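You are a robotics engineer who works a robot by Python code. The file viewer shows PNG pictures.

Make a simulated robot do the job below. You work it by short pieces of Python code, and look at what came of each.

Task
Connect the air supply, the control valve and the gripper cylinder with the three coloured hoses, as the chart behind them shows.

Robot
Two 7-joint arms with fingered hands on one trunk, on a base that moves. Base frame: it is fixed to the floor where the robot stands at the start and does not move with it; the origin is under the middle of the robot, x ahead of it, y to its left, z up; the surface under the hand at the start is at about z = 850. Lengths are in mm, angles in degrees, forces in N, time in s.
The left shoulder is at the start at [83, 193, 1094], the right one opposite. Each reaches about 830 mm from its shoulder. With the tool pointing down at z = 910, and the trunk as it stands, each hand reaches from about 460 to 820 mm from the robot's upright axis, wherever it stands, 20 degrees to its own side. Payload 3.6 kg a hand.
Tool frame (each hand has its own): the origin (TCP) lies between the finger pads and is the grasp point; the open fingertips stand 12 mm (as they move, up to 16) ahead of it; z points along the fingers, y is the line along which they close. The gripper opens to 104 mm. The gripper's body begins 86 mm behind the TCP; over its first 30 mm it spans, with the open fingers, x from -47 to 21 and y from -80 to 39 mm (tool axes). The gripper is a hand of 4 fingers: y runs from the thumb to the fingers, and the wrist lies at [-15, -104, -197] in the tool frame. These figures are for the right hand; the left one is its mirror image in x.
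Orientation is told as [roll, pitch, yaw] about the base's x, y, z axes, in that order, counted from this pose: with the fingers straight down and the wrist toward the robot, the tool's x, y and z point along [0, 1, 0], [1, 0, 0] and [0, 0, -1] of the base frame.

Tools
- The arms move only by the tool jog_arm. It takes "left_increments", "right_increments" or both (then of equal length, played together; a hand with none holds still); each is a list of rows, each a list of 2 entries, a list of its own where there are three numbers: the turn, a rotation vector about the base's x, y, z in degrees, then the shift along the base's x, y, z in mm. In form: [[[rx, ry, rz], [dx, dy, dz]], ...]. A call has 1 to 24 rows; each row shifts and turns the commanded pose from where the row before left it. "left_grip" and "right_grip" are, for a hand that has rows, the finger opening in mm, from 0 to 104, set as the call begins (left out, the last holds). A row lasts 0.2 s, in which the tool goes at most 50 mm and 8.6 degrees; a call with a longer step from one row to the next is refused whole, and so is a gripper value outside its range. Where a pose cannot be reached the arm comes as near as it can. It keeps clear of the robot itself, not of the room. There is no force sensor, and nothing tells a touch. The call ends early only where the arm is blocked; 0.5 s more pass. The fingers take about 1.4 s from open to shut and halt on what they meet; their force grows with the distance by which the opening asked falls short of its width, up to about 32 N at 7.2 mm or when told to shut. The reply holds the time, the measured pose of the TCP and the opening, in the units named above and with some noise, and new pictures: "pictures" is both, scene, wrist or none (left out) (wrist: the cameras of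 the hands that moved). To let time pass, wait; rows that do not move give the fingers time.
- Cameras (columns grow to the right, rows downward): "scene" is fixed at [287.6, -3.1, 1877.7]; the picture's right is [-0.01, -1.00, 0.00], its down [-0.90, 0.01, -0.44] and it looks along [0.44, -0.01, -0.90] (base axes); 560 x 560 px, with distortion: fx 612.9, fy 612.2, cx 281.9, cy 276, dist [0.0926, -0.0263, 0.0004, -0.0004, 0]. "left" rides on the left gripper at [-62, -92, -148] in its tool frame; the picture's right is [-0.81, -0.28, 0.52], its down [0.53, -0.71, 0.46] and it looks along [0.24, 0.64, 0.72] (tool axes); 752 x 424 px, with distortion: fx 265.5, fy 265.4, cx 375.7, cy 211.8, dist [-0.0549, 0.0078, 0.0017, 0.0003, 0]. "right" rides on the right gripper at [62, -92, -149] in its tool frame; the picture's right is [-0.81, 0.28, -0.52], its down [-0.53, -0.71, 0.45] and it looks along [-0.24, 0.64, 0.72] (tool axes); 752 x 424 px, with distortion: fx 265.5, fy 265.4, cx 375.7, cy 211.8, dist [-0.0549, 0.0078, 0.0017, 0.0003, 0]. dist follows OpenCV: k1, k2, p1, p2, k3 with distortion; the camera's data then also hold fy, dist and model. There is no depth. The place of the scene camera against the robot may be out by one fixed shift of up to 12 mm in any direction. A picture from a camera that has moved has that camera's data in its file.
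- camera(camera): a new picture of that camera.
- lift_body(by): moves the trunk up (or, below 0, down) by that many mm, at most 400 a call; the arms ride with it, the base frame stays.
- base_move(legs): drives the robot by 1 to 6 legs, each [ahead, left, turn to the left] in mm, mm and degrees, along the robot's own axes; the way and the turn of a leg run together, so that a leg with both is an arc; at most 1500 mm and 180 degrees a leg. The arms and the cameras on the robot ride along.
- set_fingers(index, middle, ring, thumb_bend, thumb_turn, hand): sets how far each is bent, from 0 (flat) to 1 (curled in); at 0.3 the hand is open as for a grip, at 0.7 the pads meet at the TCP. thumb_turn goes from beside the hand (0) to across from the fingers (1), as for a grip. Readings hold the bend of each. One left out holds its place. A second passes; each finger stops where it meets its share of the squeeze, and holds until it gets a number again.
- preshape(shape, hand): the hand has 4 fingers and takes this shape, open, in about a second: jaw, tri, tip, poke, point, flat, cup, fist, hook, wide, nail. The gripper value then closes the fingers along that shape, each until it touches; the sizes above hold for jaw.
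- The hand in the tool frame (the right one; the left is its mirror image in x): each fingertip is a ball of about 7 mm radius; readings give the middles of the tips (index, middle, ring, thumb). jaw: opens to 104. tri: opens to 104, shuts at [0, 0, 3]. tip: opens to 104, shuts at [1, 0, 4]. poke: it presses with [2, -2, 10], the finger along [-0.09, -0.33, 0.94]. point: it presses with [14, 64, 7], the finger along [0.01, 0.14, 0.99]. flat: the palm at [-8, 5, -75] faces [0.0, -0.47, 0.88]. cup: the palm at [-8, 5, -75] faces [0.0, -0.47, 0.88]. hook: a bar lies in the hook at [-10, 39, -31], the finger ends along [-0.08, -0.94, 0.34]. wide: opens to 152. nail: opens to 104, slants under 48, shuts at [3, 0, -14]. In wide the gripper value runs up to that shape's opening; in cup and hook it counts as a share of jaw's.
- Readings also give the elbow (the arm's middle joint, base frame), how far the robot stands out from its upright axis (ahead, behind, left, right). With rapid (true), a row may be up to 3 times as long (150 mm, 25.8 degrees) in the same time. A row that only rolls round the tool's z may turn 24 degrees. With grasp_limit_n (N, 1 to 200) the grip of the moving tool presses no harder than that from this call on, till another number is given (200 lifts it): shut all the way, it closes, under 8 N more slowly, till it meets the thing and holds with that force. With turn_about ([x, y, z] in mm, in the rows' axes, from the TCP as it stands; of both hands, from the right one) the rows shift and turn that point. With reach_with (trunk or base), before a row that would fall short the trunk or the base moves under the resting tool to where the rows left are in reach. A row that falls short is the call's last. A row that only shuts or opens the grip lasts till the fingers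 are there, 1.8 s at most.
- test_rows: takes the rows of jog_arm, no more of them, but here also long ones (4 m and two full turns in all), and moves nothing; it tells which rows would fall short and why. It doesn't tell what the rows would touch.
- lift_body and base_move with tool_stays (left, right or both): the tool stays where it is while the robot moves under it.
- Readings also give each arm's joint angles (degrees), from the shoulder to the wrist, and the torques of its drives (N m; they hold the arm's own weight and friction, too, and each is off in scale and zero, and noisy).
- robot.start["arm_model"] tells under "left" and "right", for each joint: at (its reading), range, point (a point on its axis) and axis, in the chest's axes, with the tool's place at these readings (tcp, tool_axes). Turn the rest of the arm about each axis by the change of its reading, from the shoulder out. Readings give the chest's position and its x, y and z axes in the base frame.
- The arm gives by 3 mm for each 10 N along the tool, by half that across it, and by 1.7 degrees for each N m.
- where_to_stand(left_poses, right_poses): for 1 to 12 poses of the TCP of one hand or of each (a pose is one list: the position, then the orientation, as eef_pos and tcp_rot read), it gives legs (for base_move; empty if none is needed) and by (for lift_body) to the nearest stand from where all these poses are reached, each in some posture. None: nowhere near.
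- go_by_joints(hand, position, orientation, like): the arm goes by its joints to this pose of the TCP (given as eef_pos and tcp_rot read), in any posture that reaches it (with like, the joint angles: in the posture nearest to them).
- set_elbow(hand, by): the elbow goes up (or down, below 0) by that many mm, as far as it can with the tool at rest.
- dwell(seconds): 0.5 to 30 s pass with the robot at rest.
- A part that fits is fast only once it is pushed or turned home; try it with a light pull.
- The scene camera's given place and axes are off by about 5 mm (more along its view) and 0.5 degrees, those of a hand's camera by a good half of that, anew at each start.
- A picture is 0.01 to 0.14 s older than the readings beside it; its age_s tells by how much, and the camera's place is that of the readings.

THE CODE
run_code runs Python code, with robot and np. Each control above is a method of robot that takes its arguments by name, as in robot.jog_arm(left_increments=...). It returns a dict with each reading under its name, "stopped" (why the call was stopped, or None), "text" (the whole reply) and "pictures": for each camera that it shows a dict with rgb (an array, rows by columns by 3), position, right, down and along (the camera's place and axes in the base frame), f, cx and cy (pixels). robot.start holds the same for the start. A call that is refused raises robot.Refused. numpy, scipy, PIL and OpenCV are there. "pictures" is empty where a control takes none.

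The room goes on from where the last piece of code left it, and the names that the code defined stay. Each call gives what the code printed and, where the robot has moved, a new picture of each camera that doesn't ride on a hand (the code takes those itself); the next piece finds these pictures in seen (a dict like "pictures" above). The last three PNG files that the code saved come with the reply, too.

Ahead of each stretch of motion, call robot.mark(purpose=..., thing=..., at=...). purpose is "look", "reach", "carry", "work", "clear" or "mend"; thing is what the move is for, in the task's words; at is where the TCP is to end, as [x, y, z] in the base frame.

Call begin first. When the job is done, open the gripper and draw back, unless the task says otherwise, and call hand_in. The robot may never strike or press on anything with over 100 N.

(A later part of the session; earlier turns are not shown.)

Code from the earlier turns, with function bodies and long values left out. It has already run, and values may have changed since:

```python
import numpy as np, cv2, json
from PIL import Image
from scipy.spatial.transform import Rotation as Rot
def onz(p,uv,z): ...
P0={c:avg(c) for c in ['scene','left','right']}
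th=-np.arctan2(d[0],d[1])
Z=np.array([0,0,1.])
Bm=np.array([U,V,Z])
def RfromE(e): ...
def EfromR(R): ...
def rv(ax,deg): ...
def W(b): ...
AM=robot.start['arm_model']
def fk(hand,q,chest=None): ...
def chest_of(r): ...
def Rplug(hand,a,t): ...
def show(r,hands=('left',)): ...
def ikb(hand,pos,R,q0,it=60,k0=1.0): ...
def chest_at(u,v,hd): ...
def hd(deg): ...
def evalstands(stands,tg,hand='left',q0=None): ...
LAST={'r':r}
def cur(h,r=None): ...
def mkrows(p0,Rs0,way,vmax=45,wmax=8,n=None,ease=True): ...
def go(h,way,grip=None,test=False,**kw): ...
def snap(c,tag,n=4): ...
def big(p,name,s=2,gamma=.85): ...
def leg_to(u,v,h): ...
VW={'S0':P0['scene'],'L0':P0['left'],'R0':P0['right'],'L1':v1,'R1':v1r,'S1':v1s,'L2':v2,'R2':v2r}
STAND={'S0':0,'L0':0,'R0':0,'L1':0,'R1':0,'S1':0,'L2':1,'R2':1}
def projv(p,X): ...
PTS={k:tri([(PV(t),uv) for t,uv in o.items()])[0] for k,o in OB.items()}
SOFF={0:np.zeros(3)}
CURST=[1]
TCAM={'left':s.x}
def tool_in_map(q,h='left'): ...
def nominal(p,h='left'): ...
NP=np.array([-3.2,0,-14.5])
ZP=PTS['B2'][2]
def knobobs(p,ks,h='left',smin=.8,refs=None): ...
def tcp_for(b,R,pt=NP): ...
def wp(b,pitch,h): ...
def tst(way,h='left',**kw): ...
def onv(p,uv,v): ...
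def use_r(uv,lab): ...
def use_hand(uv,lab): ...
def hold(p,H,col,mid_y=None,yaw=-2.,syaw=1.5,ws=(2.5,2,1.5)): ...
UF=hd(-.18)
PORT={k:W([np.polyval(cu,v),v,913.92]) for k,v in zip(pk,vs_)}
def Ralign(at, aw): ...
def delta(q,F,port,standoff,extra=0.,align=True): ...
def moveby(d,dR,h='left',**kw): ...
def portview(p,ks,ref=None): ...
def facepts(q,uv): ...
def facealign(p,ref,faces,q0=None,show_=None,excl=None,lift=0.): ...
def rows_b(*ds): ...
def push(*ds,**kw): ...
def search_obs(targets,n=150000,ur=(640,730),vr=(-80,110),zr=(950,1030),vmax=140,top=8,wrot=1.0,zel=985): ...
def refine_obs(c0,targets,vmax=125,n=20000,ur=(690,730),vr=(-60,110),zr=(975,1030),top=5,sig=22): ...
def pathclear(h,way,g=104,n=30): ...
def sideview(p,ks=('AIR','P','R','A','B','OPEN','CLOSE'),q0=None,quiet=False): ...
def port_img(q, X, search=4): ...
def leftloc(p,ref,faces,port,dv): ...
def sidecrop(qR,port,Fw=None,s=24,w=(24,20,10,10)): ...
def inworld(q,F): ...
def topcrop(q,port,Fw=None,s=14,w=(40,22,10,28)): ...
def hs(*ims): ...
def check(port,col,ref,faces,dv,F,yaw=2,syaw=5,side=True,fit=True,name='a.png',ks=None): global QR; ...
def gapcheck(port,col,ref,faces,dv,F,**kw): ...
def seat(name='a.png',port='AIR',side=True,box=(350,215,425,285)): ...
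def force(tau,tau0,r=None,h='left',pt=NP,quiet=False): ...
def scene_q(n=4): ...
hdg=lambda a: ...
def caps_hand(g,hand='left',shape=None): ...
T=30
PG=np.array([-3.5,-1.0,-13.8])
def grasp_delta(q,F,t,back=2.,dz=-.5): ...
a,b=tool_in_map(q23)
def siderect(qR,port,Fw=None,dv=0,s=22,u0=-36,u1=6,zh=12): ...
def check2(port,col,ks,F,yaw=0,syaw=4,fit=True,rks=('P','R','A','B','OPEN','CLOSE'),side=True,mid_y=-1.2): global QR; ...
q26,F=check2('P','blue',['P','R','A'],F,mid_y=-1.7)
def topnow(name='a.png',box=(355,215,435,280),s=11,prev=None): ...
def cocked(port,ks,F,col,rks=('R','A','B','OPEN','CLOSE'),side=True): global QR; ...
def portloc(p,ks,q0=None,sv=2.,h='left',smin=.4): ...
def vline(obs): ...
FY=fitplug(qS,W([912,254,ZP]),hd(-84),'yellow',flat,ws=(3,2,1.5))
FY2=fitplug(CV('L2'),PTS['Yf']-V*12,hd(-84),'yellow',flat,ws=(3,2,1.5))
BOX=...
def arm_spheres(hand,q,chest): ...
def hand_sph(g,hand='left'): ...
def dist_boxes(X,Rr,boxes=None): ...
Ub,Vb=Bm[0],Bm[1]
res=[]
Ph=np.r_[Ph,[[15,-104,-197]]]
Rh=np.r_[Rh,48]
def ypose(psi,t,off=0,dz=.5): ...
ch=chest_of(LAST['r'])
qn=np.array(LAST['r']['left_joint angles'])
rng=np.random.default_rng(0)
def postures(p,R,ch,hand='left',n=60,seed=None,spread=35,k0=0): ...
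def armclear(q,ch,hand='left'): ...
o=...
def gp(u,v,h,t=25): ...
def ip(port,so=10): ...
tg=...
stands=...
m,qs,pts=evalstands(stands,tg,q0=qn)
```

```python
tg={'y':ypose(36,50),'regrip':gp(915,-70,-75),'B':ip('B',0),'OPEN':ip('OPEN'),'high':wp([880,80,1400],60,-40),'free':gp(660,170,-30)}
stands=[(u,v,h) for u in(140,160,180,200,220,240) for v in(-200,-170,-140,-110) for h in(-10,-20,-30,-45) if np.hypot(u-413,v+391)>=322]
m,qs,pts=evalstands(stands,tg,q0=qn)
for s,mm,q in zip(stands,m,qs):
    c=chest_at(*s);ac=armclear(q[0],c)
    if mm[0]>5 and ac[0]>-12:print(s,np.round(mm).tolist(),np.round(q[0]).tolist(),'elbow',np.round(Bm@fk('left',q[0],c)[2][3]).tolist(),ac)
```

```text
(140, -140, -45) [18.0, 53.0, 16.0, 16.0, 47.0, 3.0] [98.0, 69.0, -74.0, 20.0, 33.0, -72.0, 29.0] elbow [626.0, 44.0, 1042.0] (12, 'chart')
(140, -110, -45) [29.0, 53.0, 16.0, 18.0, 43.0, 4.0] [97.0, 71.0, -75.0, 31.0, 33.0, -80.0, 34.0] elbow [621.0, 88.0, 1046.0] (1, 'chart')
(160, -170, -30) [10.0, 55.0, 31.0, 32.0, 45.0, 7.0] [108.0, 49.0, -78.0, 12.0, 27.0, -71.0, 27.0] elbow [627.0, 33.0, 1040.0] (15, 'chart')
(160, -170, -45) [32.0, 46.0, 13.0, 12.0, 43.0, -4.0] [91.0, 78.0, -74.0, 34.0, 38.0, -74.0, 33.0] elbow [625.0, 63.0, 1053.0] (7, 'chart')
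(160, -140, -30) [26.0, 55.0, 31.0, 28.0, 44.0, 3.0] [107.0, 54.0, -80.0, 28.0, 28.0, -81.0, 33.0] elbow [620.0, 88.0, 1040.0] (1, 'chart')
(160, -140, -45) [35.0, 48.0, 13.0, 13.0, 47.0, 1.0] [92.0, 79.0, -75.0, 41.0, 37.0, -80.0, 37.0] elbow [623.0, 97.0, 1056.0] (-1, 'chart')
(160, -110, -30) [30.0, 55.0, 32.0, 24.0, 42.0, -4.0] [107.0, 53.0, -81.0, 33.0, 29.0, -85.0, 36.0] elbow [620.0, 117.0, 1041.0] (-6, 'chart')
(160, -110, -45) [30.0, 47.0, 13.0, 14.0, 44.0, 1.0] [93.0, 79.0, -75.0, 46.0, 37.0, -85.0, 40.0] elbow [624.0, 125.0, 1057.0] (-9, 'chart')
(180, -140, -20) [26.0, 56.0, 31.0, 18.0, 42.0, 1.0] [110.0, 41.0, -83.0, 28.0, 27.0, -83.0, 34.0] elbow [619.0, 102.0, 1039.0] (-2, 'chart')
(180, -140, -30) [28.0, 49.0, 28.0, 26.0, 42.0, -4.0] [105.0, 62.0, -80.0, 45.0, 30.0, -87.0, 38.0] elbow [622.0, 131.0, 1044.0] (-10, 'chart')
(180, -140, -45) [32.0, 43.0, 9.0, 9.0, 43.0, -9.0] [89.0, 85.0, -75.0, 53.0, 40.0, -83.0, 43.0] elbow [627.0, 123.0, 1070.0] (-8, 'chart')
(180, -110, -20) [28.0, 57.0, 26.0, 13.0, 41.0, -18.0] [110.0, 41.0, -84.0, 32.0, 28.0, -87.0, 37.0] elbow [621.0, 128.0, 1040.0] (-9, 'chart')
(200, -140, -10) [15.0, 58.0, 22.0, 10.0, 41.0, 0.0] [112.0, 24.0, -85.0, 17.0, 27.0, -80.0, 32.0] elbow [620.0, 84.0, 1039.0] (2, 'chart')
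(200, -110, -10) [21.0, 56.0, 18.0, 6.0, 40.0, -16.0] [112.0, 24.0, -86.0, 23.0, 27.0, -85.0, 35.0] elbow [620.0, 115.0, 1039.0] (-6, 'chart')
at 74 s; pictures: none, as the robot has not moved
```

```python
def handclear(p,R,g=18):
    Ph,Rh=hand_sph(g);Ph=np.r_[Ph,[[15,-104,-197]]];Rh=np.r_[Rh,46];X=(Ph@R.T+p)@Bm.T;d=dist_boxes(X,Rh);m=Ph[:,2]<-19;d['table']=(X[m,2]-Rh[m]-851.5).min();return {a:round(float(b)) for a,b in d.items() if b<30}
tg={}
for psi,t,off in[(28,55,4),(32,52,4),(32,55,4),(35,53,4)]:
    tg[(psi,t,off)]=ypose(psi,t,off);print(psi,t,off,handclear(*ypose(psi,t,off)))
stands=[(u,v,h) for u in(150,160,170,180) for v in(-190,-175,-160,-145) for h in(-20,-25,-30,-35,-40) if np.hypot(u-413,v+391)>=322]
m,qs,pts=evalstands(stands,tg,q0=qn)
for s,mm,q in zip(stands,m,qs):
    c=chest_at(*s);ac=[armclear(x,c)[0] for x in q]
    if mm[1]>15 and ac[1]>9:print(s,np.round(mm).tolist(),np.round(q[1]).tolist(),'elbow',np.round(Bm@fk('left',q[1],c)[2][3]).tolist(),ac)
```

```text
28 55 4 {'wall': 17, 'post': 6, 'rail': 26, 'piece': 13, 'knob': 10, 'table': 2}
32 52 4 {'wall': 16, 'post': 9, 'rail': 28, 'piece': 21, 'knob': 15, 'table': 2}
32 55 4 {'wall': 15, 'post': 13, 'rail': 28, 'piece': 13, 'knob': 10, 'table': 2}
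35 53 4 {'wall': 13, 'post': 15, 'rail': 29, 'piece': 18, 'knob': 17, 'table': 2}
(150, -190, -40) [32.0, 22.0, 15.0, -4.0] [98.0, 68.0, -75.0, 24.0, 31.0, -69.0, 27.0] elbow [618.0, 34.0, 1041.0] [18, 22, 24, 30]
(150, -175, -35) [32.0, 22.0, 15.0, -4.0] [103.0, 61.0, -77.0, 24.0, 28.0, -72.0, 28.0] elbow [615.0, 52.0, 1039.0] [12, 18, 21, 24]
(150, -175, -40) [36.0, 28.0, 24.0, 9.0] [98.0, 70.0, -75.0, 30.0, 31.0, -73.0, 29.0] elbow [615.0, 57.0, 1043.0] [14, 16, 20, 27]
(150, -160, -30) [29.0, 17.0, 9.0, -7.0] [107.0, 50.0, -79.0, 19.0, 26.0, -73.0, 27.0] elbow [614.0, 52.0, 1038.0] [9, 18, 20, 20]
(150, -160, -35) [35.0, 28.0, 23.0, 9.0] [103.0, 62.0, -78.0, 30.0, 28.0, -76.0, 30.0] elbow [613.0, 72.0, 1040.0] [8, 13, 16, 24]
(150, -160, -40) [39.0, 32.0, 29.0, 21.0] [98.0, 71.0, -76.0, 34.0, 31.0, -76.0, 31.0] elbow [613.0, 76.0, 1045.0] [10, 12, 16, 19]
(150, -145, -30) [32.0, 23.0, 15.0, -4.0] [107.0, 52.0, -80.0, 25.0, 27.0, -77.0, 30.0] elbow [612.0, 75.0, 1038.0] [5, 12, 18, 20]
(160, -190, -30) [32.0, 22.0, 14.0, -4.0] [105.0, 56.0, -79.0, 24.0, 27.0, -72.0, 27.0] elbow [615.0, 50.0, 1038.0] [12, 18, 21, 24]
(160, -190, -35) [37.0, 29.0, 26.0, 12.0] [101.0, 66.0, -77.0, 31.0, 29.0, -74.0, 29.0] elbow [614.0, 61.0, 1042.0] [12, 15, 19, 25]
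(160, -190, -40) [39.0, 33.0, 30.0, 22.0] [95.0, 74.0, -75.0, 35.0, 33.0, -73.0, 31.0] elbow [615.0, 61.0, 1047.0] [15, 15, 20, 22]
(160, -175, -30) [35.0, 27.0, 23.0, 9.0] [105.0, 57.0, -79.0, 29.0, 27.0, -76.0, 30.0] elbow [612.0, 71.0, 1039.0] [8, 13, 16, 24]
(160, -175, -35) [38.0, 33.0, 30.0, 23.0] [101.0, 66.0, -77.0, 35.0, 29.0, -77.0, 31.0] elbow [613.0, 79.0, 1043.0] [8, 11, 14, 18]
(160, -175, -40) [39.0, 37.0, 34.0, 28.0] [95.0, 74.0, -75.0, 39.0, 32.0, -76.0, 33.0] elbow [614.0, 79.0, 1049.0] [11, 11, 15, 16]
(160, -160, -25) [30.0, 20.0, 9.0, -6.0] [108.0, 46.0, -81.0, 22.0, 26.0, -75.0, 29.0] elbow [613.0, 67.0, 1037.0] [6, 14, 19, 18]
(170, -175, -25) [36.0, 29.0, 25.0, 10.0] [107.0, 52.0, -81.0, 31.0, 26.0, -78.0, 30.0] elbow [612.0, 83.0, 1038.0] [4, 10, 13, 23]
(170, -160, -20) [30.0, 19.0, 9.0, -6.0] [110.0, 39.0, -83.0, 21.0, 25.0, -76.0, 29.0] elbow [612.0, 71.0, 1037.0] [4, 13, 18, 17]
at 74 s; pictures: none, as the robot has not moved
```

```python
print([(t,np.round(Bm@v['position']).tolist(),round(hdg(v['along']))) for t,v in VW.items() if t[0]=='R'])
Rp=snap('right','Rx',2);big(Rp,'a.png',s=2)
Image.fromarray(np.vstack([P0['right']['rgb'],P0['left']['rgb']])).save('b.png')
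Image.fromarray(cv2.resize(P0['scene']['rgb'],None,fx=1.6,fy=1.6,interpolation=cv2.INTER_CUBIC)).save('c.png')
```

```text
[('R0', [455.0, -78.0, 1325.0], -5), ('R1', [427.0, -228.0, 1264.0], 20), ('R2', [584.0, -420.0, 1264.0], 5), ('R18', [705.0, -20.0, 1025.0], 35)]
at 74 s; pictures: a.png, b.png, c.png
```

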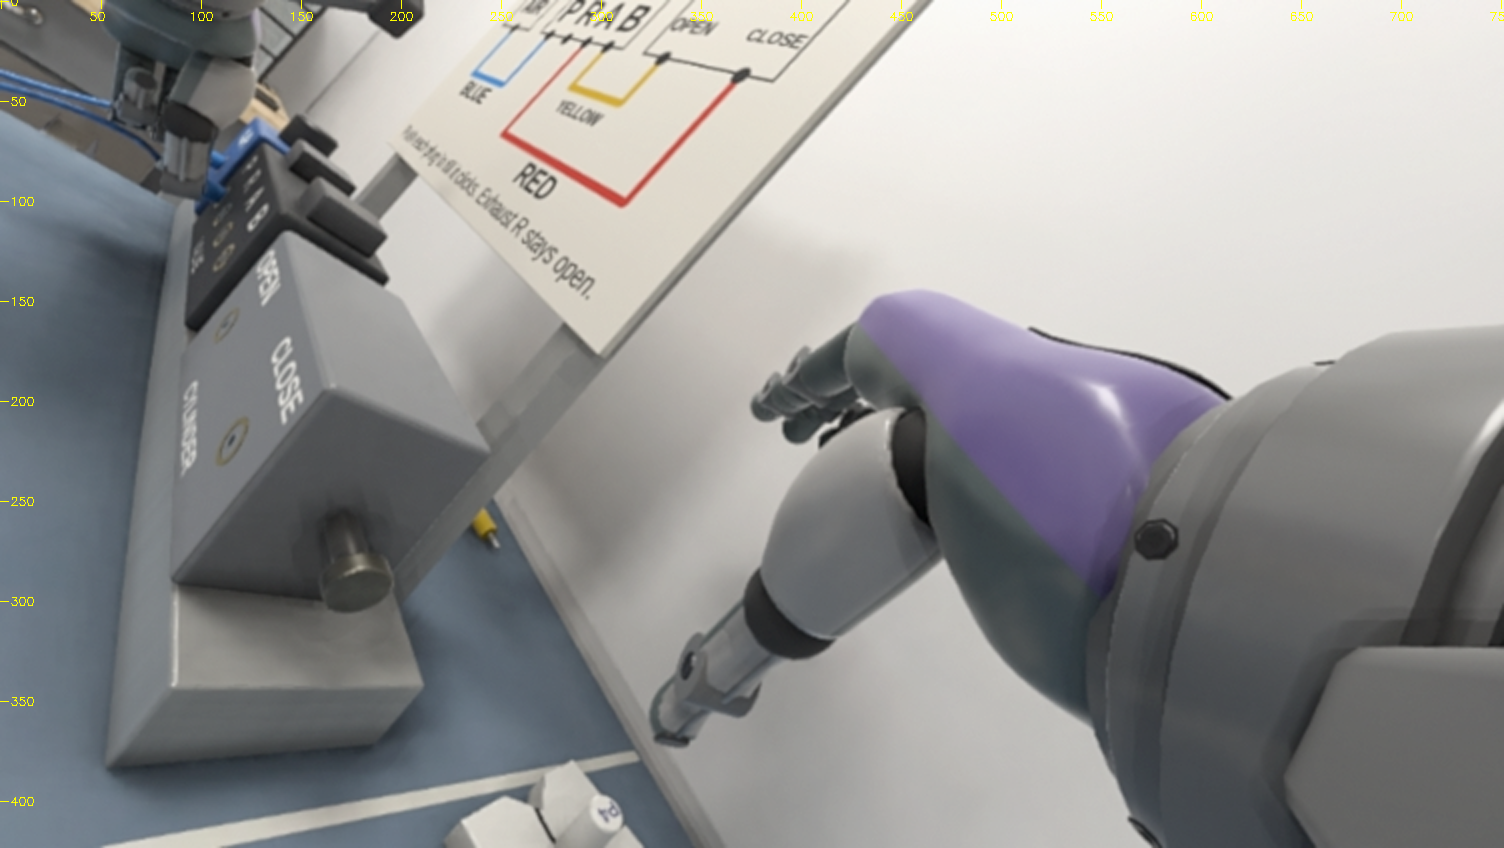

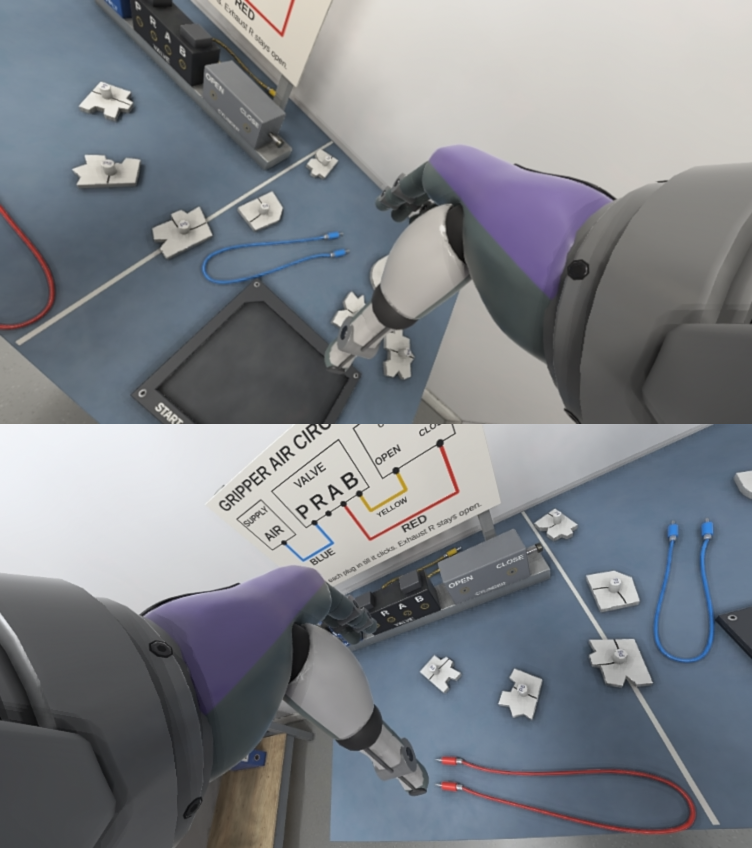

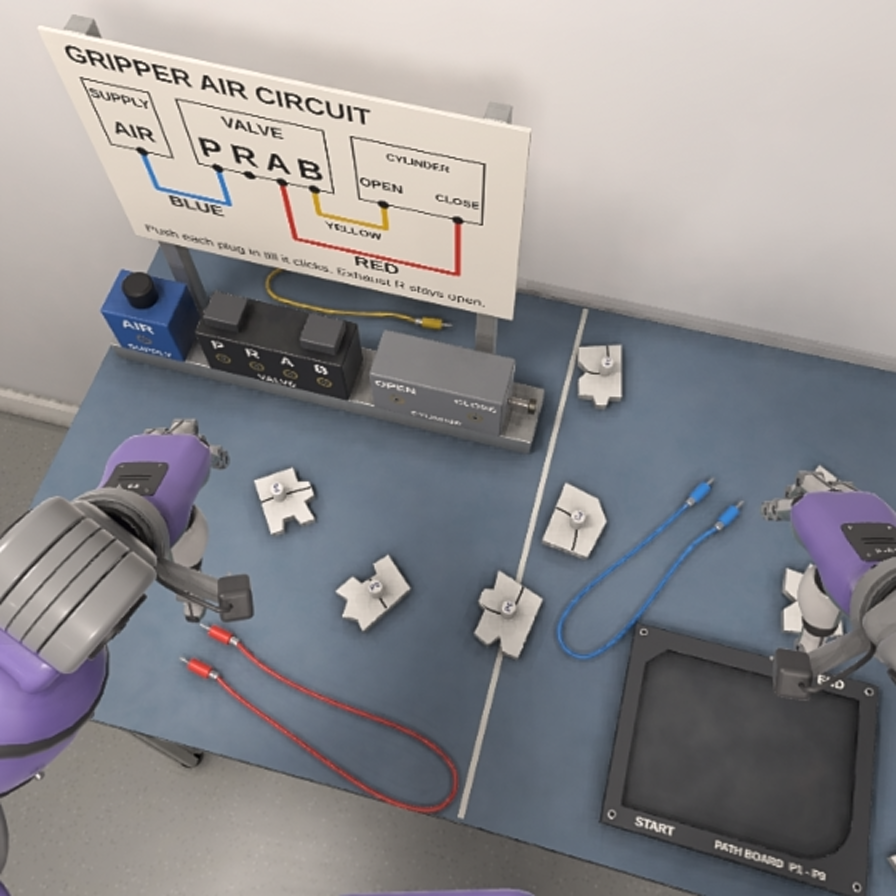

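```python
def allclear(hand,p,R,q,ch,g=18,lim=40):
    Ph,Rh=hand_sph(g,hand);C,Rr=arm_spheres(hand,q,ch);d=dist_boxes((Ph@R.T+p)@Bm.T,Rh);e=dist_boxes(C@Bm.T,Rr)
    X=(Ph@R.T+p)@Bm.T;m=Ph[:,2]<-19;d['table']=(X[m,2]-Rh[m]-851.5).min()
    return {**{k:float(v) for k,v in d.items() if v<lim},**{'arm-'+k:float(v) for k,v in e.items() if v<lim}}
def simway(hand,p,R,q,ch,way,g=18,n=24,verbose=False):
    rows=mkrows(p,R,way,n=n,ease=False);mn={};q=np.array(q,float);mm=1e9
    for w,d in rows:
        p=p+d;R=Rot.from_rotvec(w,degrees=True).as_matrix()@R
        qq,e,m,_=ikb(hand,(ch[1].T@(p-ch[0]))[None],(ch[1].T@R)[None],q[None],it=25);q=qq[0];mm=min(mm,m[0] if e[0]<2 else -e[0]);c=allclear(hand,p,R,q,ch,g)
        for k,v in c.items():mn[k]=min(mn.get(k,1e9),round(v))
        if verbose:print('  ',np.round(Bm@p).tolist(),np.round(q).tolist(),{k:round(v) for k,v in c.items() if v<25})
    print('margin %.0f'%mm,'q',np.round(q).tolist(),mn);return p,R,q
def simbase(hand,q,s0,s1,g=18):
    mn={}
    for s in np.linspace(0,1,20):
        ch=chest_at(*(np.array(s0)*(1-s)+np.array(s1)*s));p,R,_,_=fk(hand,q,ch)
        for k,v in allclear(hand,p,R,q,ch,g,lim=70).items():mn[k]=min(mn.get(k,1e9),round(v))
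    print(hand,'rides to',np.round(Bm@p).tolist(),mn);return p,R,ch
S0=(230,-86,0.3);S1=(156,-175,-38)
p0,R0_=cur('left');Y0=ypose(33,54,4)
Ra=rv(Z,0)@Rplug('left',Ub,-8)
way1=[(p0+W([0,0,20]),R0_),(p0+W([-28,-12,72]),R0_),(W([640,400,1040]),rv(Z,-12)@Ra)]
p,R,q=simway('left',p0,R0_,qn,ch,way1,g=24)
p,R,ch1=simbase('left',q,S0,S1)
simbase('right',LAST['r']['right_joint angles'],S0,S1,104)
yp=lambda du,dv,dz,psi=33,t=54:(lambda x:(x[0]+W([du,dv,dz]),x[1]))(ypose(psi,t,4))
way2=[yp(-20,-230,120,33,45),yp(4,-140,60),yp(3,-60,35),yp(0,-10,25),Y0]
simway('left',p,R,q,ch1,way2,verbose=True);print(W([0,0,0]))
```

```text
margin -34 q [165.0, 80.0, -109.0, 109.0, 65.0, -115.0, 88.0] {'valve': 6, 'air': 12, 'rail': 39}
left rides to [795.0, -62.0, 1039.0] {'chart': 23, 'post': 34}
right rides to [755.0, -446.0, 998.0] {'post': 60, 'chart': 50}
   [803.0, -53.0, 1033.0] [158.0, 79.0, -104.0, 106.0, 63.0, -115.0, 84.0] {}
   [811.0, -44.0, 1027.0] [156.0, 78.0, -104.0, 103.0, 61.0, -115.0, 80.0] {}
   [820.0, -34.0, 1021.0] [155.0, 77.0, -106.0, 99.0, 60.0, -115.0, 77.0] {}
   [828.0, -25.0, 1015.0] [154.0, 75.0, -107.0, 96.0, 58.0, -115.0, 73.0] {}
   [836.0, -16.0, 1009.0] [153.0, 74.0, -108.0, 92.0, 57.0, -115.0, 70.0] {}
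   [844.0, -6.0, 1003.0] [152.0, 73.0, -110.0, 89.0, 55.0, -115.0, 67.0] {}
   [853.0, 3.0, 996.0] [151.0, 71.0, -111.0, 85.0, 54.0, -114.0, 63.0] {}
   [861.0, 12.0, 990.0] [149.0, 69.0, -113.0, 81.0, 53.0, -113.0, 60.0] {}
   [869.0, 22.0, 984.0] [148.0, 67.0, -115.0, 77.0, 52.0, -111.0, 57.0] {}
   [878.0, 31.0, 978.0] [146.0, 65.0, -116.0, 73.0, 52.0, -110.0, 54.0] {}
   [886.0, 40.0, 972.0] [144.0, 63.0, -117.0, 68.0, 51.0, -108.0, 51.0] {}
   [891.0, 56.0, 962.0] [142.0, 63.0, -117.0, 65.0, 49.0, -106.0, 49.0] {}
   [896.0, 74.0, 951.0] [139.0, 64.0, -117.0, 63.0, 48.0, -104.0, 47.0] {}
   [900.0, 91.0, 939.0] [136.0, 64.0, -116.0, 60.0, 47.0, -102.0, 45.0] {'wall': 23}
   [905.0, 109.0, 928.0] [133.0, 64.0, -115.0, 56.0, 46.0, -99.0, 44.0] {'wall': 18}
   [909.0, 126.0, 917.0] [130.0, 63.0, -114.0, 52.0, 45.0, -96.0, 42.0] {'wall': 12}
   [911.0, 146.0, 909.0] [127.0, 64.0, -113.0, 50.0, 44.0, -94.0, 40.0] {'wall': 10}
   [910.0, 166.0, 902.0] [125.0, 66.0, -111.0, 49.0, 43.0, -92.0, 40.0] {'wall': 11}
   [910.0, 186.0, 896.0] [123.0, 67.0, -109.0, 47.0, 42.0, -89.0, 38.0] {'wall': 11, 'post': 20}
   [910.0, 206.0, 890.0] [121.0, 68.0, -108.0, 45.0, 42.0, -86.0, 37.0] {'wall': 11, 'post': 10}
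   [909.0, 227.0, 885.0] [119.0, 69.0, -107.0, 42.0, 41.0, -83.0, 36.0] {'wall': 12, 'post': 8}
   [908.0, 248.0, 881.0] [117.0, 69.0, -105.0, 39.0, 41.0, -80.0, 35.0] {'wall': 13, 'post': 11, 'knob': 23}
   [907.0, 265.0, 872.0] [115.0, 69.0, -104.0, 35.0, 42.0, -76.0, 33.0] {'wall': 14, 'post': 12, 'knob': 20, 'table': 22, 'arm-chart': 21}
   [907.0, 273.0, 853.0] [110.0, 67.0, -103.0, 29.0, 44.0, -72.0, 33.0] {'wall': 14, 'post': 13, 'piece': 16, 'knob': 13, 'table': 2, 'arm-chart': 18, 'arm-cyl': 23}
margin -7 q [110.0, 67.0, -103.0, 29.0, 44.0, -72.0, 33.0] {'wall': 10, 'post': 8, 'rail': 28, 'knob': 13, 'table': 2, 'chart': 36, 'arm-chart': 18, 'piece': 16, 'arm-cyl': 23, 'arm-post': 38, 'arm-rod': 28}
[0. 0. 0.]
at 74 s; pictures: none, as the robot has not moved
```

```python
out=[]
cand=[(pos,e) for pos in([660,400,1000],[650,380,1000],[680,380,1010],[690,330,1010]) for e in[(0,-20,55),(15,-20,50),(15,-30,45),(25,-20,40),(10,-35,60),(25,-30,50),(35,-15,35)]]
for pos,e in cand:
    print(pos,e);way1=[(p0+W([0,0,20]),R0_),(p0+W([-28,-12,62]),R0_),(W(pos),RfromE(e))]
    p,R,q=simway('left',p0,R0_,qn,ch,way1,g=24,n=12)
    p,R,ch1=simbase('left',q,S0,S1)
```

```text
[660, 400, 1000] (0, -20, 55)
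margin 2 q [110.0, 87.0, -65.0, 128.0, 39.0, -113.0, 93.0] {'valve': 7, 'air': 13}
left rides to [796.0, -54.0, 999.0] {'valve': 51, 'cyl': 44, 'chart': 36, 'post': 46}
[660, 400, 1000] (15, -20, 50)
margin -28 q [136.0, 80.0, -94.0, 122.0, 39.0, -115.0, 85.0] {'valve': 10, 'air': 16}
left rides to [806.0, -72.0, 997.0] {'valve': 40, 'cyl': 39, 'chart': 20, 'post': 30, 'rod': 69}
[660, 400, 1000] (15, -30, 45)
margin -24 q [119.0, 83.0, -82.0, 130.0, 25.0, -115.0, 84.0] {'valve': 11, 'air': 17}
left rides to [804.0, -70.0, 998.0] {'valve': 45, 'cyl': 37, 'chart': 31, 'post': 40, 'rod': 67}
[660, 400, 1000] (25, -20, 40)
margin -25 q [137.0, 79.0, -96.0, 123.0, 36.0, -115.0, 75.0] {'valve': 12, 'air': 19}
left rides to [805.0, -70.0, 997.0] {'valve': 39, 'cyl': 38, 'chart': 20, 'post': 27, 'rod': 68}
[660, 400, 1000] (10, -35, 60)
margin -51 q [163.0, 71.0, -134.0, 125.0, 37.0, -115.0, 109.0] {'valve': 10, 'air': 16}
left rides to [808.0, -86.0, 987.0] {'valve': 35, 'cyl': 23, 'chart': 31, 'post': 38, 'rod': 53}
[660, 400, 1000] (25, -30, 50)
margin -34 q [170.0, 65.0, -144.0, 121.0, 46.0, -115.0, 101.0] {'valve': 12, 'air': 18}
left rides to [803.0, -70.0, 990.0] {'valve': 38, 'cyl': 28, 'chart': 25, 'post': 34, 'rod': 59}
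[660, 400, 1000] (35, -15, 35)
margin -23 q [152.0, 75.0, -115.0, 119.0, 42.0, -115.0, 69.0] {'valve': 15, 'air': 21}
left rides to [804.0, -68.0, 995.0] {'valve': 32, 'chart': 16, 'cyl': 36, 'post': 23, 'rod': 66}
[650, 380, 1000] (0, -20, 55)
margin -12 q [113.0, 86.0, -68.0, 132.0, 40.0, -115.0, 96.0] {'valve': 7, 'air': 13}
left rides to [779.0, -72.0, 999.0] {'valve': 63, 'cyl': 50, 'chart': 53, 'post': 62}
[650, 380, 1000] (15, -20, 50)
margin -38 q [149.0, 79.0, -108.0, 126.0, 44.0, -115.0, 91.0] {'valve': 10, 'air': 16}
left rides to [786.0, -89.0, 995.0] {'valve': 50, 'cyl': 43, 'chart': 39, 'post': 47}
[650, 380, 1000] (15, -30, 45)
margin -45 q [132.0, 81.0, -94.0, 134.0, 28.0, -115.0, 88.0] {'valve': 11, 'air': 17}
left rides to [787.0, -95.0, 995.0] {'valve': 55, 'cyl': 40, 'chart': 46, 'post': 55, 'rod': 70}
[650, 380, 1000] (25, -20, 40)
margin -35 q [151.0, 77.0, -112.0, 127.0, 41.0, -115.0, 81.0] {'valve': 12, 'air': 19}
left rides to [786.0, -87.0, 994.0] {'valve': 49, 'cyl': 42, 'chart': 36, 'post': 46}
[650, 380, 1000] (10, -35, 60)
margin -50 q [170.0, 64.0, -147.0, 129.0, 47.0, -115.0, 120.0] {'valve': 10, 'air': 16}
left rides to [777.0, -87.0, 964.0] {'valve': 50, 'cyl': 20, 'rod': 47, 'post': 66, 'chart': 58}
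[650, 380, 1000] (25, -30, 50)
margin -40 q [170.0, 61.0, -147.0, 124.0, 52.0, -115.0, 107.0] {'valve': 12, 'air': 18}
left rides to [777.0, -80.0, 969.0] {'valve': 45, 'cyl': 23, 'chart': 48, 'post': 57, 'rod': 51}
[650, 380, 1000] (35, -15, 35)
margin -26 q [164.0, 71.0, -128.0, 123.0, 48.0, -115.0, 77.0] {'valve': 15, 'air': 21}
left rides to [783.0, -79.0, 993.0] {'valve': 44, 'cyl': 42, 'chart': 33, 'post': 43}
[680, 380, 1010] (0, -20, 55)
margin -10 q [123.0, 81.0, -76.0, 125.0, 39.0, -115.0, 94.0] {'valve': 7, 'air': 13}
left rides to [802.0, -89.0, 1009.0] {'valve': 52, 'cyl': 52, 'chart': 28, 'post': 38}
[680, 380, 1010] (15, -20, 50)
margin -21 q [154.0, 73.0, -113.0, 119.0, 46.0, -115.0, 91.0] {'valve': 10, 'air': 16}
left rides to [806.0, -96.0, 1006.0] {'valve': 45, 'cyl': 48, 'chart': 18, 'post': 28}
[680, 380, 1010] (15, -30, 45)
margin -32 q [140.0, 76.0, -102.0, 127.0, 30.0, -115.0, 88.0] {'valve': 11, 'air': 17}
left rides to [808.0, -104.0, 1006.0] {'valve': 45, 'cyl': 43, 'chart': 25, 'post': 32}
[680, 380, 1010] (25, -20, 40)
margin -19 q [154.0, 72.0, -115.0, 120.0, 43.0, -115.0, 81.0] {'valve': 12, 'air': 19}
left rides to [805.0, -94.0, 1006.0] {'valve': 43, 'cyl': 47, 'chart': 16, 'post': 24}
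[680, 380, 1010] (10, -35, 60)
margin -34 q [170.0, 60.0, -146.0, 122.0, 49.0, -115.0, 118.0] {'valve': 10, 'air': 16}
left rides to [802.0, -92.0, 991.0] {'valve': 43, 'cyl': 27, 'chart': 34, 'post': 44, 'rod': 57}
[680, 380, 1010] (25, -30, 50)
margin -24 q [170.0, 57.0, -145.0, 117.0, 53.0, -115.0, 105.0] {'valve': 12, 'air': 18}
left rides to [802.0, -88.0, 999.0] {'valve': 45, 'cyl': 36, 'chart': 24, 'post': 35, 'rod': 67}
[680, 380, 1010] (35, -15, 35)
margin -13 q [161.0, 67.0, -125.0, 116.0, 49.0, -115.0, 75.0] {'valve': 15, 'air': 21}
left rides to [803.0, -89.0, 1006.0] {'valve': 42, 'chart': 13, 'cyl': 47, 'post': 20}
[690, 330, 1010] (0, -20, 55)
margin -18 q [152.0, 72.0, -110.0, 127.0, 49.0, -115.0, 108.0] {'valve': 7, 'air': 13}
left rides to [780.0, -140.0, 1007.0] {'valve': 62, 'cyl': 54, 'post': 54, 'chart': 45}
[690, 330, 1010] (15, -20, 50)
margin -15 q [166.0, 61.0, -130.0, 120.0, 59.0, -115.0, 105.0] {'valve': 10, 'air': 16}
left rides to [778.0, -132.0, 1007.0] {'valve': 60, 'cyl': 54, 'chart': 41, 'post': 49}
[690, 330, 1010] (15, -30, 45)
margin -24 q [168.0, 60.0, -137.0, 127.0, 50.0, -115.0, 110.0] {'valve': 11, 'air': 17}
left rides to [778.0, -135.0, 1005.0] {'valve': 63, 'cyl': 49, 'chart': 48, 'post': 57}
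[690, 330, 1010] (25, -20, 40)
margin -13 q [166.0, 59.0, -131.0, 120.0, 57.0, -115.0, 96.0] {'valve': 12, 'air': 19}
left rides to [778.0, -132.0, 1007.0] {'valve': 58, 'cyl': 53, 'chart': 37, 'post': 46}
[690, 330, 1010] (10, -35, 60)
margin -25 q [170.0, 46.0, -147.0, 121.0, 63.0, -115.0, 129.0] {'valve': 10, 'air': 16}
left rides to [776.0, -134.0, 1000.0] {'valve': 63, 'cyl': 42, 'chart': 56, 'post': 63}
[690, 330, 1010] (25, -30, 50)
margin -20 q [170.0, 45.0, -147.0, 117.0, 66.0, -115.0, 115.0] {'valve': 12, 'air': 18}
left rides to [777.0, -129.0, 1007.0] {'valve': 63, 'cyl': 50, 'chart': 45, 'post': 53}
[690, 330, 1010] (35, -15, 35)
margin -11 q [166.0, 55.0, -133.0, 116.0, 61.0, -115.0, 87.0] {'valve': 15, 'air': 21}
left rides to [777.0, -130.0, 1008.0] {'valve': 53, 'cyl': 53, 'chart': 31, 'post': 41}
at 74 s; pictures: none, as the robot has not moved
```

```python
import io,contextlib
def quiet(f,*a,**k):
    b=io.StringIO()
    with contextlib.redirect_stdout(b):r=f(*a,**k)
    return r,b.getvalue().strip()
for pos in([675,410,985],[690,400,985]):
  for e in[(-21,0,74),(-20,-10,55),(-20,-15,40),(-10,-15,45),(-10,-20,30),(0,-20,35),(0,-25,20),(10,-20,25)]:
    way1=[(p0+W([0,0,20]),R0_),(p0+W([-28,-12,62]),R0_),(W(pos),RfromE(e))]
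    (p,R,q),t1=quiet(simway,'left',p0,R0_,qn,ch,way1,g=24,n=10)
    (p,R,ch1),t2=quiet(simbase,'left',q,S0,S1)
    _,t3=quiet(simway,'left',p,R,q,ch1,way2[:2],n=12)
    print(pos,e,t1.split('{')[0],t2[5:],'|',t3.split('{')[0])
```

```text
[675, 410, 985] (-21, 0, 74) margin 15 q [104.0, 93.0, -58.0, 120.0, 55.0, -100.0, 117.0]  rides to [814.0, -56.0, 984.0] {'valve': 25, 'cyl': 33, 'chart': 24, 'post': 34, 'rod': 62} | margin 0 q [126.0, 63.0, -109.0, 50.0, 42.0, -96.0, 40.0] 
[675, 410, 985] (-20, -10, 55) margin 17 q [101.0, 102.0, -61.0, 127.0, 49.0, -82.0, 104.0]  rides to [814.0, -56.0, 984.0] {'valve': 26, 'cyl': 30, 'chart': 19, 'post': 27, 'rod': 60} | margin 0 q [121.0, 64.0, -100.0, 50.0, 37.0, -98.0, 38.0] 
[675, 410, 985] (-20, -15, 40) margin 16 q [100.0, 110.0, -65.0, 128.0, 47.0, -61.0, 94.0]  rides to [814.0, -56.0, 984.0] {'valve': 27, 'cyl': 28, 'chart': 18, 'post': 26, 'rod': 58} | margin 0 q [117.0, 64.0, -92.0, 50.0, 33.0, -99.0, 37.0] 
[675, 410, 985] (-10, -15, 45) margin 17 q [100.0, 100.0, -60.0, 127.0, 46.0, -83.0, 92.0]  rides to [814.0, -56.0, 984.0] {'valve': 27, 'cyl': 29, 'chart': 16, 'post': 26, 'rod': 58} | margin 0 q [121.0, 64.0, -99.0, 50.0, 36.0, -98.0, 38.0] 
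[675, 410, 985] (-10, -20, 30) margin 15 q [99.0, 109.0, -64.0, 129.0, 44.0, -61.0, 84.0]  rides to [814.0, -56.0, 984.0] {'valve': 28, 'cyl': 27, 'chart': 17, 'post': 27, 'rod': 57} | margin 0 q [117.0, 64.0, -91.0, 50.0, 32.0, -99.0, 37.0] 
[675, 410, 985] (0, -20, 35) margin 15 q [100.0, 99.0, -61.0, 129.0, 40.0, -84.0, 83.0]  rides to [814.0, -56.0, 984.0] {'valve': 27, 'cyl': 27, 'chart': 17, 'post': 25, 'rod': 57} | margin 0 q [120.0, 64.0, -98.0, 50.0, 36.0, -98.0, 38.0] 
[675, 410, 985] (0, -25, 20) margin 13 q [98.0, 110.0, -65.0, 131.0, 37.0, -60.0, 79.0]  rides to [814.0, -56.0, 984.0] {'valve': 30, 'cyl': 25, 'chart': 24, 'post': 31, 'rod': 55} | margin -2 q [116.0, 64.0, -90.0, 50.0, 31.0, -99.0, 36.0] 
[675, 410, 985] (10, -20, 25) margin 15 q [100.0, 98.0, -61.0, 129.0, 39.0, -85.0, 72.0]  rides to [814.0, -56.0, 984.0] {'valve': 27, 'cyl': 26, 'chart': 16, 'post': 26, 'rod': 56} | margin 0 q [120.0, 64.0, -97.0, 50.0, 36.0, -98.0, 38.0] 
[690, 400, 985] (-21, 0, 74) margin 13 q [106.0, 89.0, -60.0, 119.0, 54.0, -102.0, 118.0]  rides to [820.0, -73.0, 984.0] {'valve': 22, 'cyl': 33, 'chart': 20, 'post': 27, 'rod': 62} | margin 1 q [127.0, 63.0, -111.0, 50.0, 43.0, -96.0, 41.0] 
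[690, 400, 985] (-20, -10, 55) margin 18 q [101.0, 97.0, -60.0, 126.0, 48.0, -85.0, 105.0]  rides to [820.0, -73.0, 984.0] {'valve': 22, 'cyl': 30, 'chart': 12, 'post': 23, 'rod': 59} | margin 1 q [122.0, 64.0, -102.0, 50.0, 38.0, -97.0, 39.0] 
[690, 400, 985] (-20, -15, 40) margin 17 q [100.0, 106.0, -64.0, 127.0, 46.0, -64.0, 95.0]  rides to [820.0, -73.0, 984.0] {'valve': 23, 'cyl': 28, 'chart': 11, 'post': 19, 'rod': 57} | margin 0 q [118.0, 64.0, -94.0, 50.0, 34.0, -98.0, 37.0] 
[690, 400, 985] (-10, -15, 45) margin 18 q [101.0, 96.0, -60.0, 126.0, 45.0, -87.0, 92.0]  rides to [820.0, -73.0, 984.0] {'valve': 24, 'cyl': 28, 'chart': 12, 'post': 18, 'rod': 58} | margin 1 q [122.0, 64.0, -101.0, 50.0, 38.0, -97.0, 39.0] 
[690, 400, 985] (-10, -20, 30) margin 16 q [99.0, 105.0, -63.0, 128.0, 43.0, -65.0, 85.0]  rides to [820.0, -73.0, 984.0] {'valve': 24, 'cyl': 26, 'chart': 12, 'post': 22, 'rod': 56} | margin 0 q [118.0, 64.0, -93.0, 50.0, 33.0, -99.0, 37.0] 
[690, 400, 985] (0, -20, 35) margin 16 q [101.0, 95.0, -61.0, 128.0, 39.0, -87.0, 83.0]  rides to [820.0, -73.0, 984.0] {'valve': 23, 'cyl': 26, 'chart': 10, 'post': 21, 'rod': 56} | margin 1 q [121.0, 64.0, -100.0, 50.0, 37.0, -97.0, 38.0] 
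[690, 400, 985] (0, -25, 20) margin 13 q [98.0, 106.0, -64.0, 131.0, 36.0, -64.0, 78.0]  rides to [820.0, -73.0, 984.0] {'valve': 25, 'cyl': 24, 'chart': 15, 'post': 24, 'rod': 54} | margin 0 q [117.0, 64.0, -92.0, 50.0, 32.0, -99.0, 37.0] 
[690, 400, 985] (10, -20, 25) margin 16 q [102.0, 94.0, -61.0, 128.0, 38.0, -88.0, 71.0]  rides to [820.0, -73.0, 984.0] {'valve': 22, 'cyl': 26, 'chart': 11, 'post': 17, 'rod': 55} | margin 1 q [121.0, 64.0, -100.0, 50.0, 37.0, -98.0, 38.0]
at 74 s; pictures: none, as the robot has not moved
```

```python
way1=[(p0+W([-2,0,20]),R0_),(p0+W([-30,-12,60]),R0_),(W([660,405,985]),RfromE((-10,-15,45)))]
p,R,q=simway('left',p0,R0_,qn,ch,way1,g=24,n=10);simbase('left',q,S0,S1);print(tst(way1,vmax=30))
robot.mark(purpose='clear',thing='blue hose plug in port P',at=[float(x) for x in way1[-1][0]])
r=go('left',way1,vmax=30,grasp_limit_n=5)
Lp=snap('left','Lx',2);Rp=snap('right','Rx',2);Image.fromarray(np.vstack([Lp['rgb'],Rp['rgb']])).save('a.png')
```

```text
margin 14 q [100.0, 103.0, -60.0, 130.0, 47.0, -83.0, 94.0] {'valve': 11, 'air': 17}
left rides to [799.0, -50.0, 984.0] {'valve': 37, 'cyl': 31, 'chart': 31, 'post': 40, 'rod': 61}
(8, 'every row is in reach')
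t 76.0 stopped None base [199.5, -143.4, -14.9] chest [261.7, -164.0, 1100.8]
left pos [741.0, 216.7, 985.7] bench [658.1 403.6 985.7] rot [-9.9, -15.3, 45.1] gap 24.1 bend [0.71, 0.93, 0.95, 0.5, 1.0]
  tips [[-2.9, 19.5, -12.6], [8.5, -3.9, -47.0], [25.0, -6.5, -55.9], [-1.9, -19.5, -14.4]] 
  q [100.8, 102.6, -59.3, 130.8, 46.9, -84.2, 93.2] tau [4.68, 5.6, 7.04, -0.6, -0.79, 0.31, 0.14] elbow [ 277.2  415.2 1118.8]
at 76 s; pictures: scene, a.png
```

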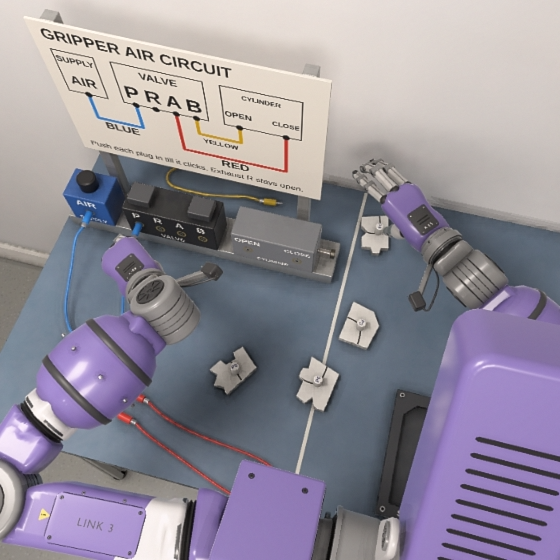

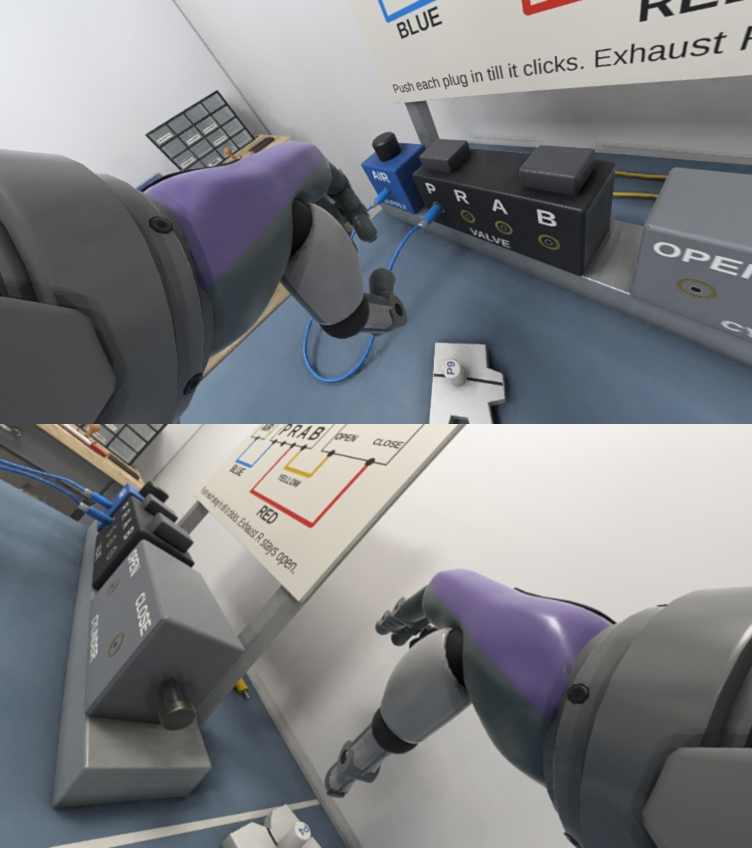

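```python
robot.mark(purpose='reach',thing='yellow hose plug behind the chart',at=[float(x) for x in Y0[0]])
leg=leg_to(156,-175,-38);print(leg)
r=robot.base_move(legs=[leg]);LAST['r']=r;show(r,('left','right'))
x,y,h=r['robot x, y, heading'];print(Bm@[x,y,0],h-np.degrees(th))
Lp=snap('left','Lx',3);Rp=snap('right','Rx',3);Image.fromarray(np.vstack([Lp['rgb'],Rp['rgb']])).save('a.png')
print(CURST,STAND.keys())
```

```text
[-42.217001074416366, -110.22289067732191, -38.32004689995166]
t 78.3 stopped None base [107.7, -209.8, -53.3] chest [143.2, -265.6, 1100.7]
left pos [755.9, -264.6, 984.1] bench [798.9 -56.9 984.1] rot [-10.0, -15.1, 6.8] gap 24.1 bend [0.71, 0.93, 0.95, 0.5, 1.0]
  tips [[-2.9, 19.5, -12.6], [8.5, -3.9, -47.0], [25.0, -6.5, -55.9], [-1.9, -19.5, -14.4]] 
  q [100.8, 102.5, -59.3, 130.6, 47.1, -84.2, 93.2] tau [4.88, 5.81, 7.1, -0.96, -0.81, 0.4, 0.06] elbow [ 505.3  186.9 1121.4]
right pos [608.7, -634.3, 999.0] bench [ 753.9 -452.3  999. ] rot [-11.0, -46.5, 3.5] gap 103.6 bend [0.3, 0.3, 0.3, 0.3, 0.97]
  tips [[6.6, 58.2, 3.9], [-11.3, 58.8, 4.1], [-27.4, 58.9, -0.1], [-0.5, -59.1, 1.4]] 
  q [95.8, 14.5, -58.5, 92.4, -149.4, 32.8, -158.4] tau [17.06, -1.29, 6.83, 3.54, -0.41, -0.75, 0.08] elbow [ 289.7 -594.7  961.5]
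[ 159.  -174.2    0. ] -38.079953100048336
[1] dict_keys(['S0', 'L0', 'R0', 'L1', 'R1', 'S1', 'L2', 'R2', 'L3', 'L4', 'L7', 'L14', 'R18'])
at 78 s; pictures: scene, a.png
```

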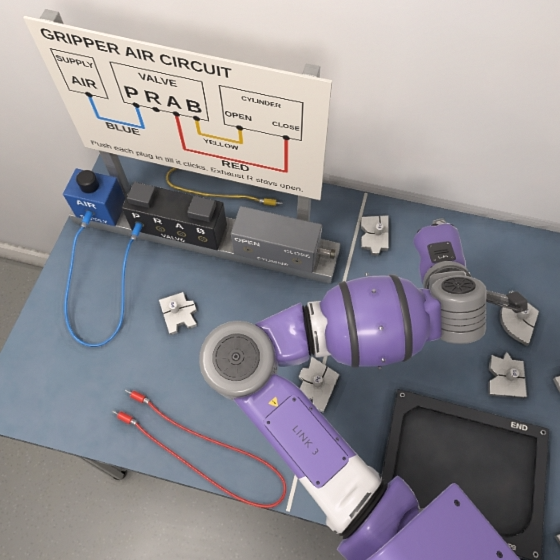

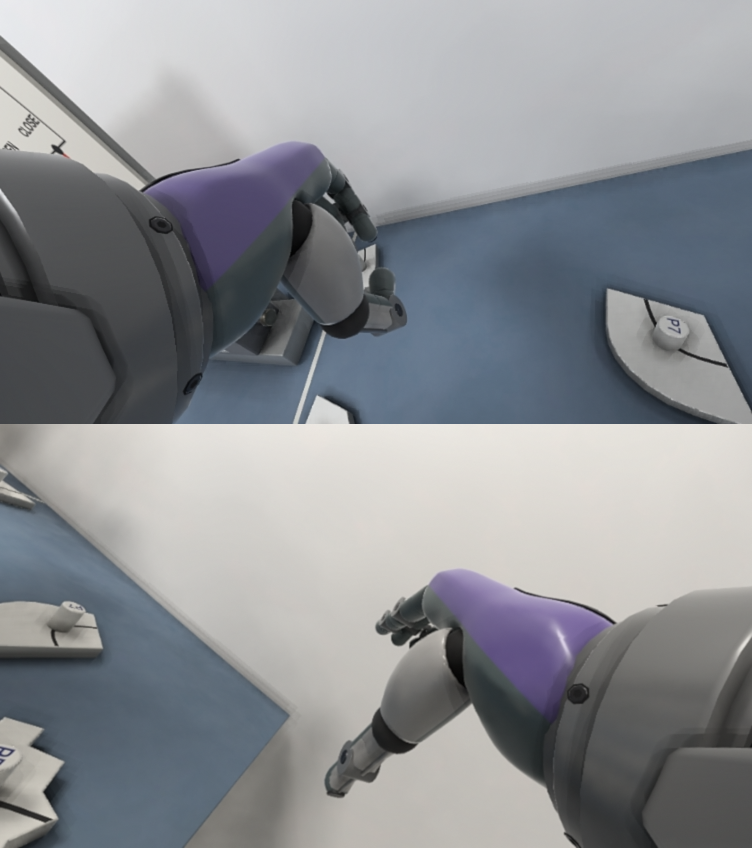

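```python
print(SOFF,{k:np.round(Bm@v).tolist() for k,v in PTS.items()})
SOFF[2]=SOFF[1].copy();CURST[0]=2
o=knobobs(Lp,['P7'],smin=.5);print(o)
q=nominal(Lp);print(projv(q,PTS['P7']))
if o:print('shift',Bm@(PTS['P7']-onz(q,o[0][1],PTS['P7'][2])))
ch=chest_of(LAST['r']);qn=np.array(LAST['r']['left_joint angles']);p0,R0_=cur('left')
way2=[yp(-12,-255,105,15,35),yp(2,-160,65,30,52)]
p,R,q_=simway('left',p0,R0_,qn,ch,way2,n=12,verbose=True);print(tst(way2))
a,b=tool_in_map(q);print('map minus reading',Bm@(a-p0))
```

```text
{0: array([0., 0., 0.]), 1: array([-0., -0.,  0.])} {'P': [772.0, 470.0, 914.0], 'R': [772.0, 430.0, 914.0], 'A': [771.0, 390.0, 914.0], 'B': [771.0, 350.0, 914.0], 'OPEN': [771.0, 265.0, 914.0], 'CLOSE': [771.0, 175.0, 914.0], 'AIR': [772.0, 565.0, 914.0], 'B1': [773.0, -86.0, 857.0], 'B2': [752.0, -120.0, 857.0], 'Rd1': [483.0, 377.0, 857.0], 'Rd2': [445.0, 384.0, 857.0], 'Yf': [951.0, 269.0, 857.0], 'kP2': [646.0, 368.0, 883.0], 'kP8': [566.0, 231.0, 883.0], 'kP6': [580.0, 90.0, 883.0], 'kP3': [697.0, 40.0, 883.0], 'kP4': [897.0, 47.0, 883.0], 'kP7': [793.0, -227.0, 883.0], 'kP1': [676.0, -220.0, 883.0]}
Traceback (most recent call last):
  File "code106", line 3, in <module>
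    o=knobobs(Lp,['P7'],smin=.5);print(o)
  File "code42", line 22, in knobobs
    cand=[t for t in OB[k] if t[0]!='S' and (refs is None or t in refs)];t=max(cand,key=lambda t:dv(CV(t))@dv(q)-np.linalg.norm(PTS[k]-CV(t)['position'])/3000)
                     ~~^^^
KeyError: 'P7'
at 78 s; pictures: none, as the robot has not moved
```

```python
o=knobobs(Lp,['kP7'],smin=.5);print(o)
q=nominal(Lp);print(projv(q,PTS['kP7']))
if o:print('shift',Bm@(PTS['kP7']-onz(q,o[0][1],PTS['kP7'][2])))
ch=chest_of(LAST['r']);qn=np.array(LAST['r']['left_joint angles']);p0,R0_=cur('left')
way2=[yp(-12,-255,105,15,35),yp(2,-160,65,30,52)]
p,R,q_=simway('left',p0,R0_,qn,ch,way2,n=12,verbose=True);print(tst(way2))
a,b=tool_in_map(q);print('map minus reading',Bm@(a-p0))
```

```text
[('kP7', array([673.5, 326.4]))]
[673.3 322.4]
shift [ 2.7 -1.2  0. ]
   [811.0, -48.0, 980.0] [99.0, 99.0, -57.0, 125.0, 48.0, -87.0, 86.0] {}
   [824.0, -39.0, 977.0] [98.0, 96.0, -55.0, 120.0, 48.0, -91.0, 79.0] {}
   [836.0, -29.0, 973.0] [98.0, 92.0, -54.0, 115.0, 47.0, -95.0, 72.0] {}
   [849.0, -20.0, 969.0] [98.0, 88.0, -53.0, 109.0, 46.0, -98.0, 65.0] {}
   [861.0, -11.0, 965.0] [99.0, 84.0, -54.0, 104.0, 43.0, -101.0, 58.0] {}
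   [873.0, -2.0, 962.0] [101.0, 80.0, -56.0, 97.0, 40.0, -103.0, 51.0] {}
   [886.0, 7.0, 958.0] [104.0, 77.0, -59.0, 91.0, 37.0, -104.0, 45.0] {}
   [898.0, 16.0, 954.0] [107.0, 74.0, -63.0, 84.0, 34.0, -104.0, 39.0] {}
   [902.0, 39.0, 945.0] [108.0, 72.0, -66.0, 79.0, 32.0, -105.0, 37.0] {}
   [904.0, 64.0, 936.0] [109.0, 71.0, -70.0, 73.0, 30.0, -104.0, 36.0] {}
   [907.0, 89.0, 927.0] [110.0, 69.0, -74.0, 66.0, 28.0, -104.0, 35.0] {'wall': 22}
   [910.0, 113.0, 917.0] [110.0, 67.0, -77.0, 58.0, 26.0, -102.0, 34.0] {'wall': 15}
margin 10 q [110.0, 67.0, -77.0, 58.0, 26.0, -102.0, 34.0] {'wall': 15}
(10, 'every row is in reach')
map minus reading [-2.2 -1.4 -2.7]
at 78 s; pictures: scene
```

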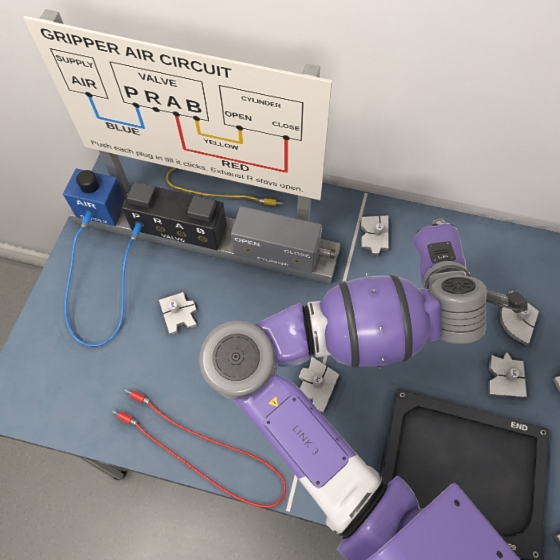

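```python
way2=[yp(-14,-255,105,15,35),yp(-3,-160,62,31,53)]
r=go('left',way2,grip=19)
Lp=snap('left','Ly1',4);big(Lp,'a.png',gamma=.7)
```

```text
t 80.9 stopped None base [107.4, -209.9, -53.3] chest [142.2, -266.1, 1100.9]
left pos [898.8, -128.7, 915.4] bench [901.1 111.8 915.4] rot [53.0, 0.0, 15.7] gap 19.8 bend [0.72, 0.93, 0.95, 0.5, 1.0]
  tips [[-3.0, 16.9, -13.6], [8.7, -3.8, -48.5], [24.4, -6.8, -54.3], [-1.9, -16.7, -15.4]] 
  q [101.1, 65.8, -62.9, 58.9, 18.4, -105.1, 31.5] tau [11.86, 5.97, 5.85, 1.48, -0.9, 0.14, 0.15] elbow [ 624.6   48.5 1045.9]
at 81 s; pictures: scene, a.png
```

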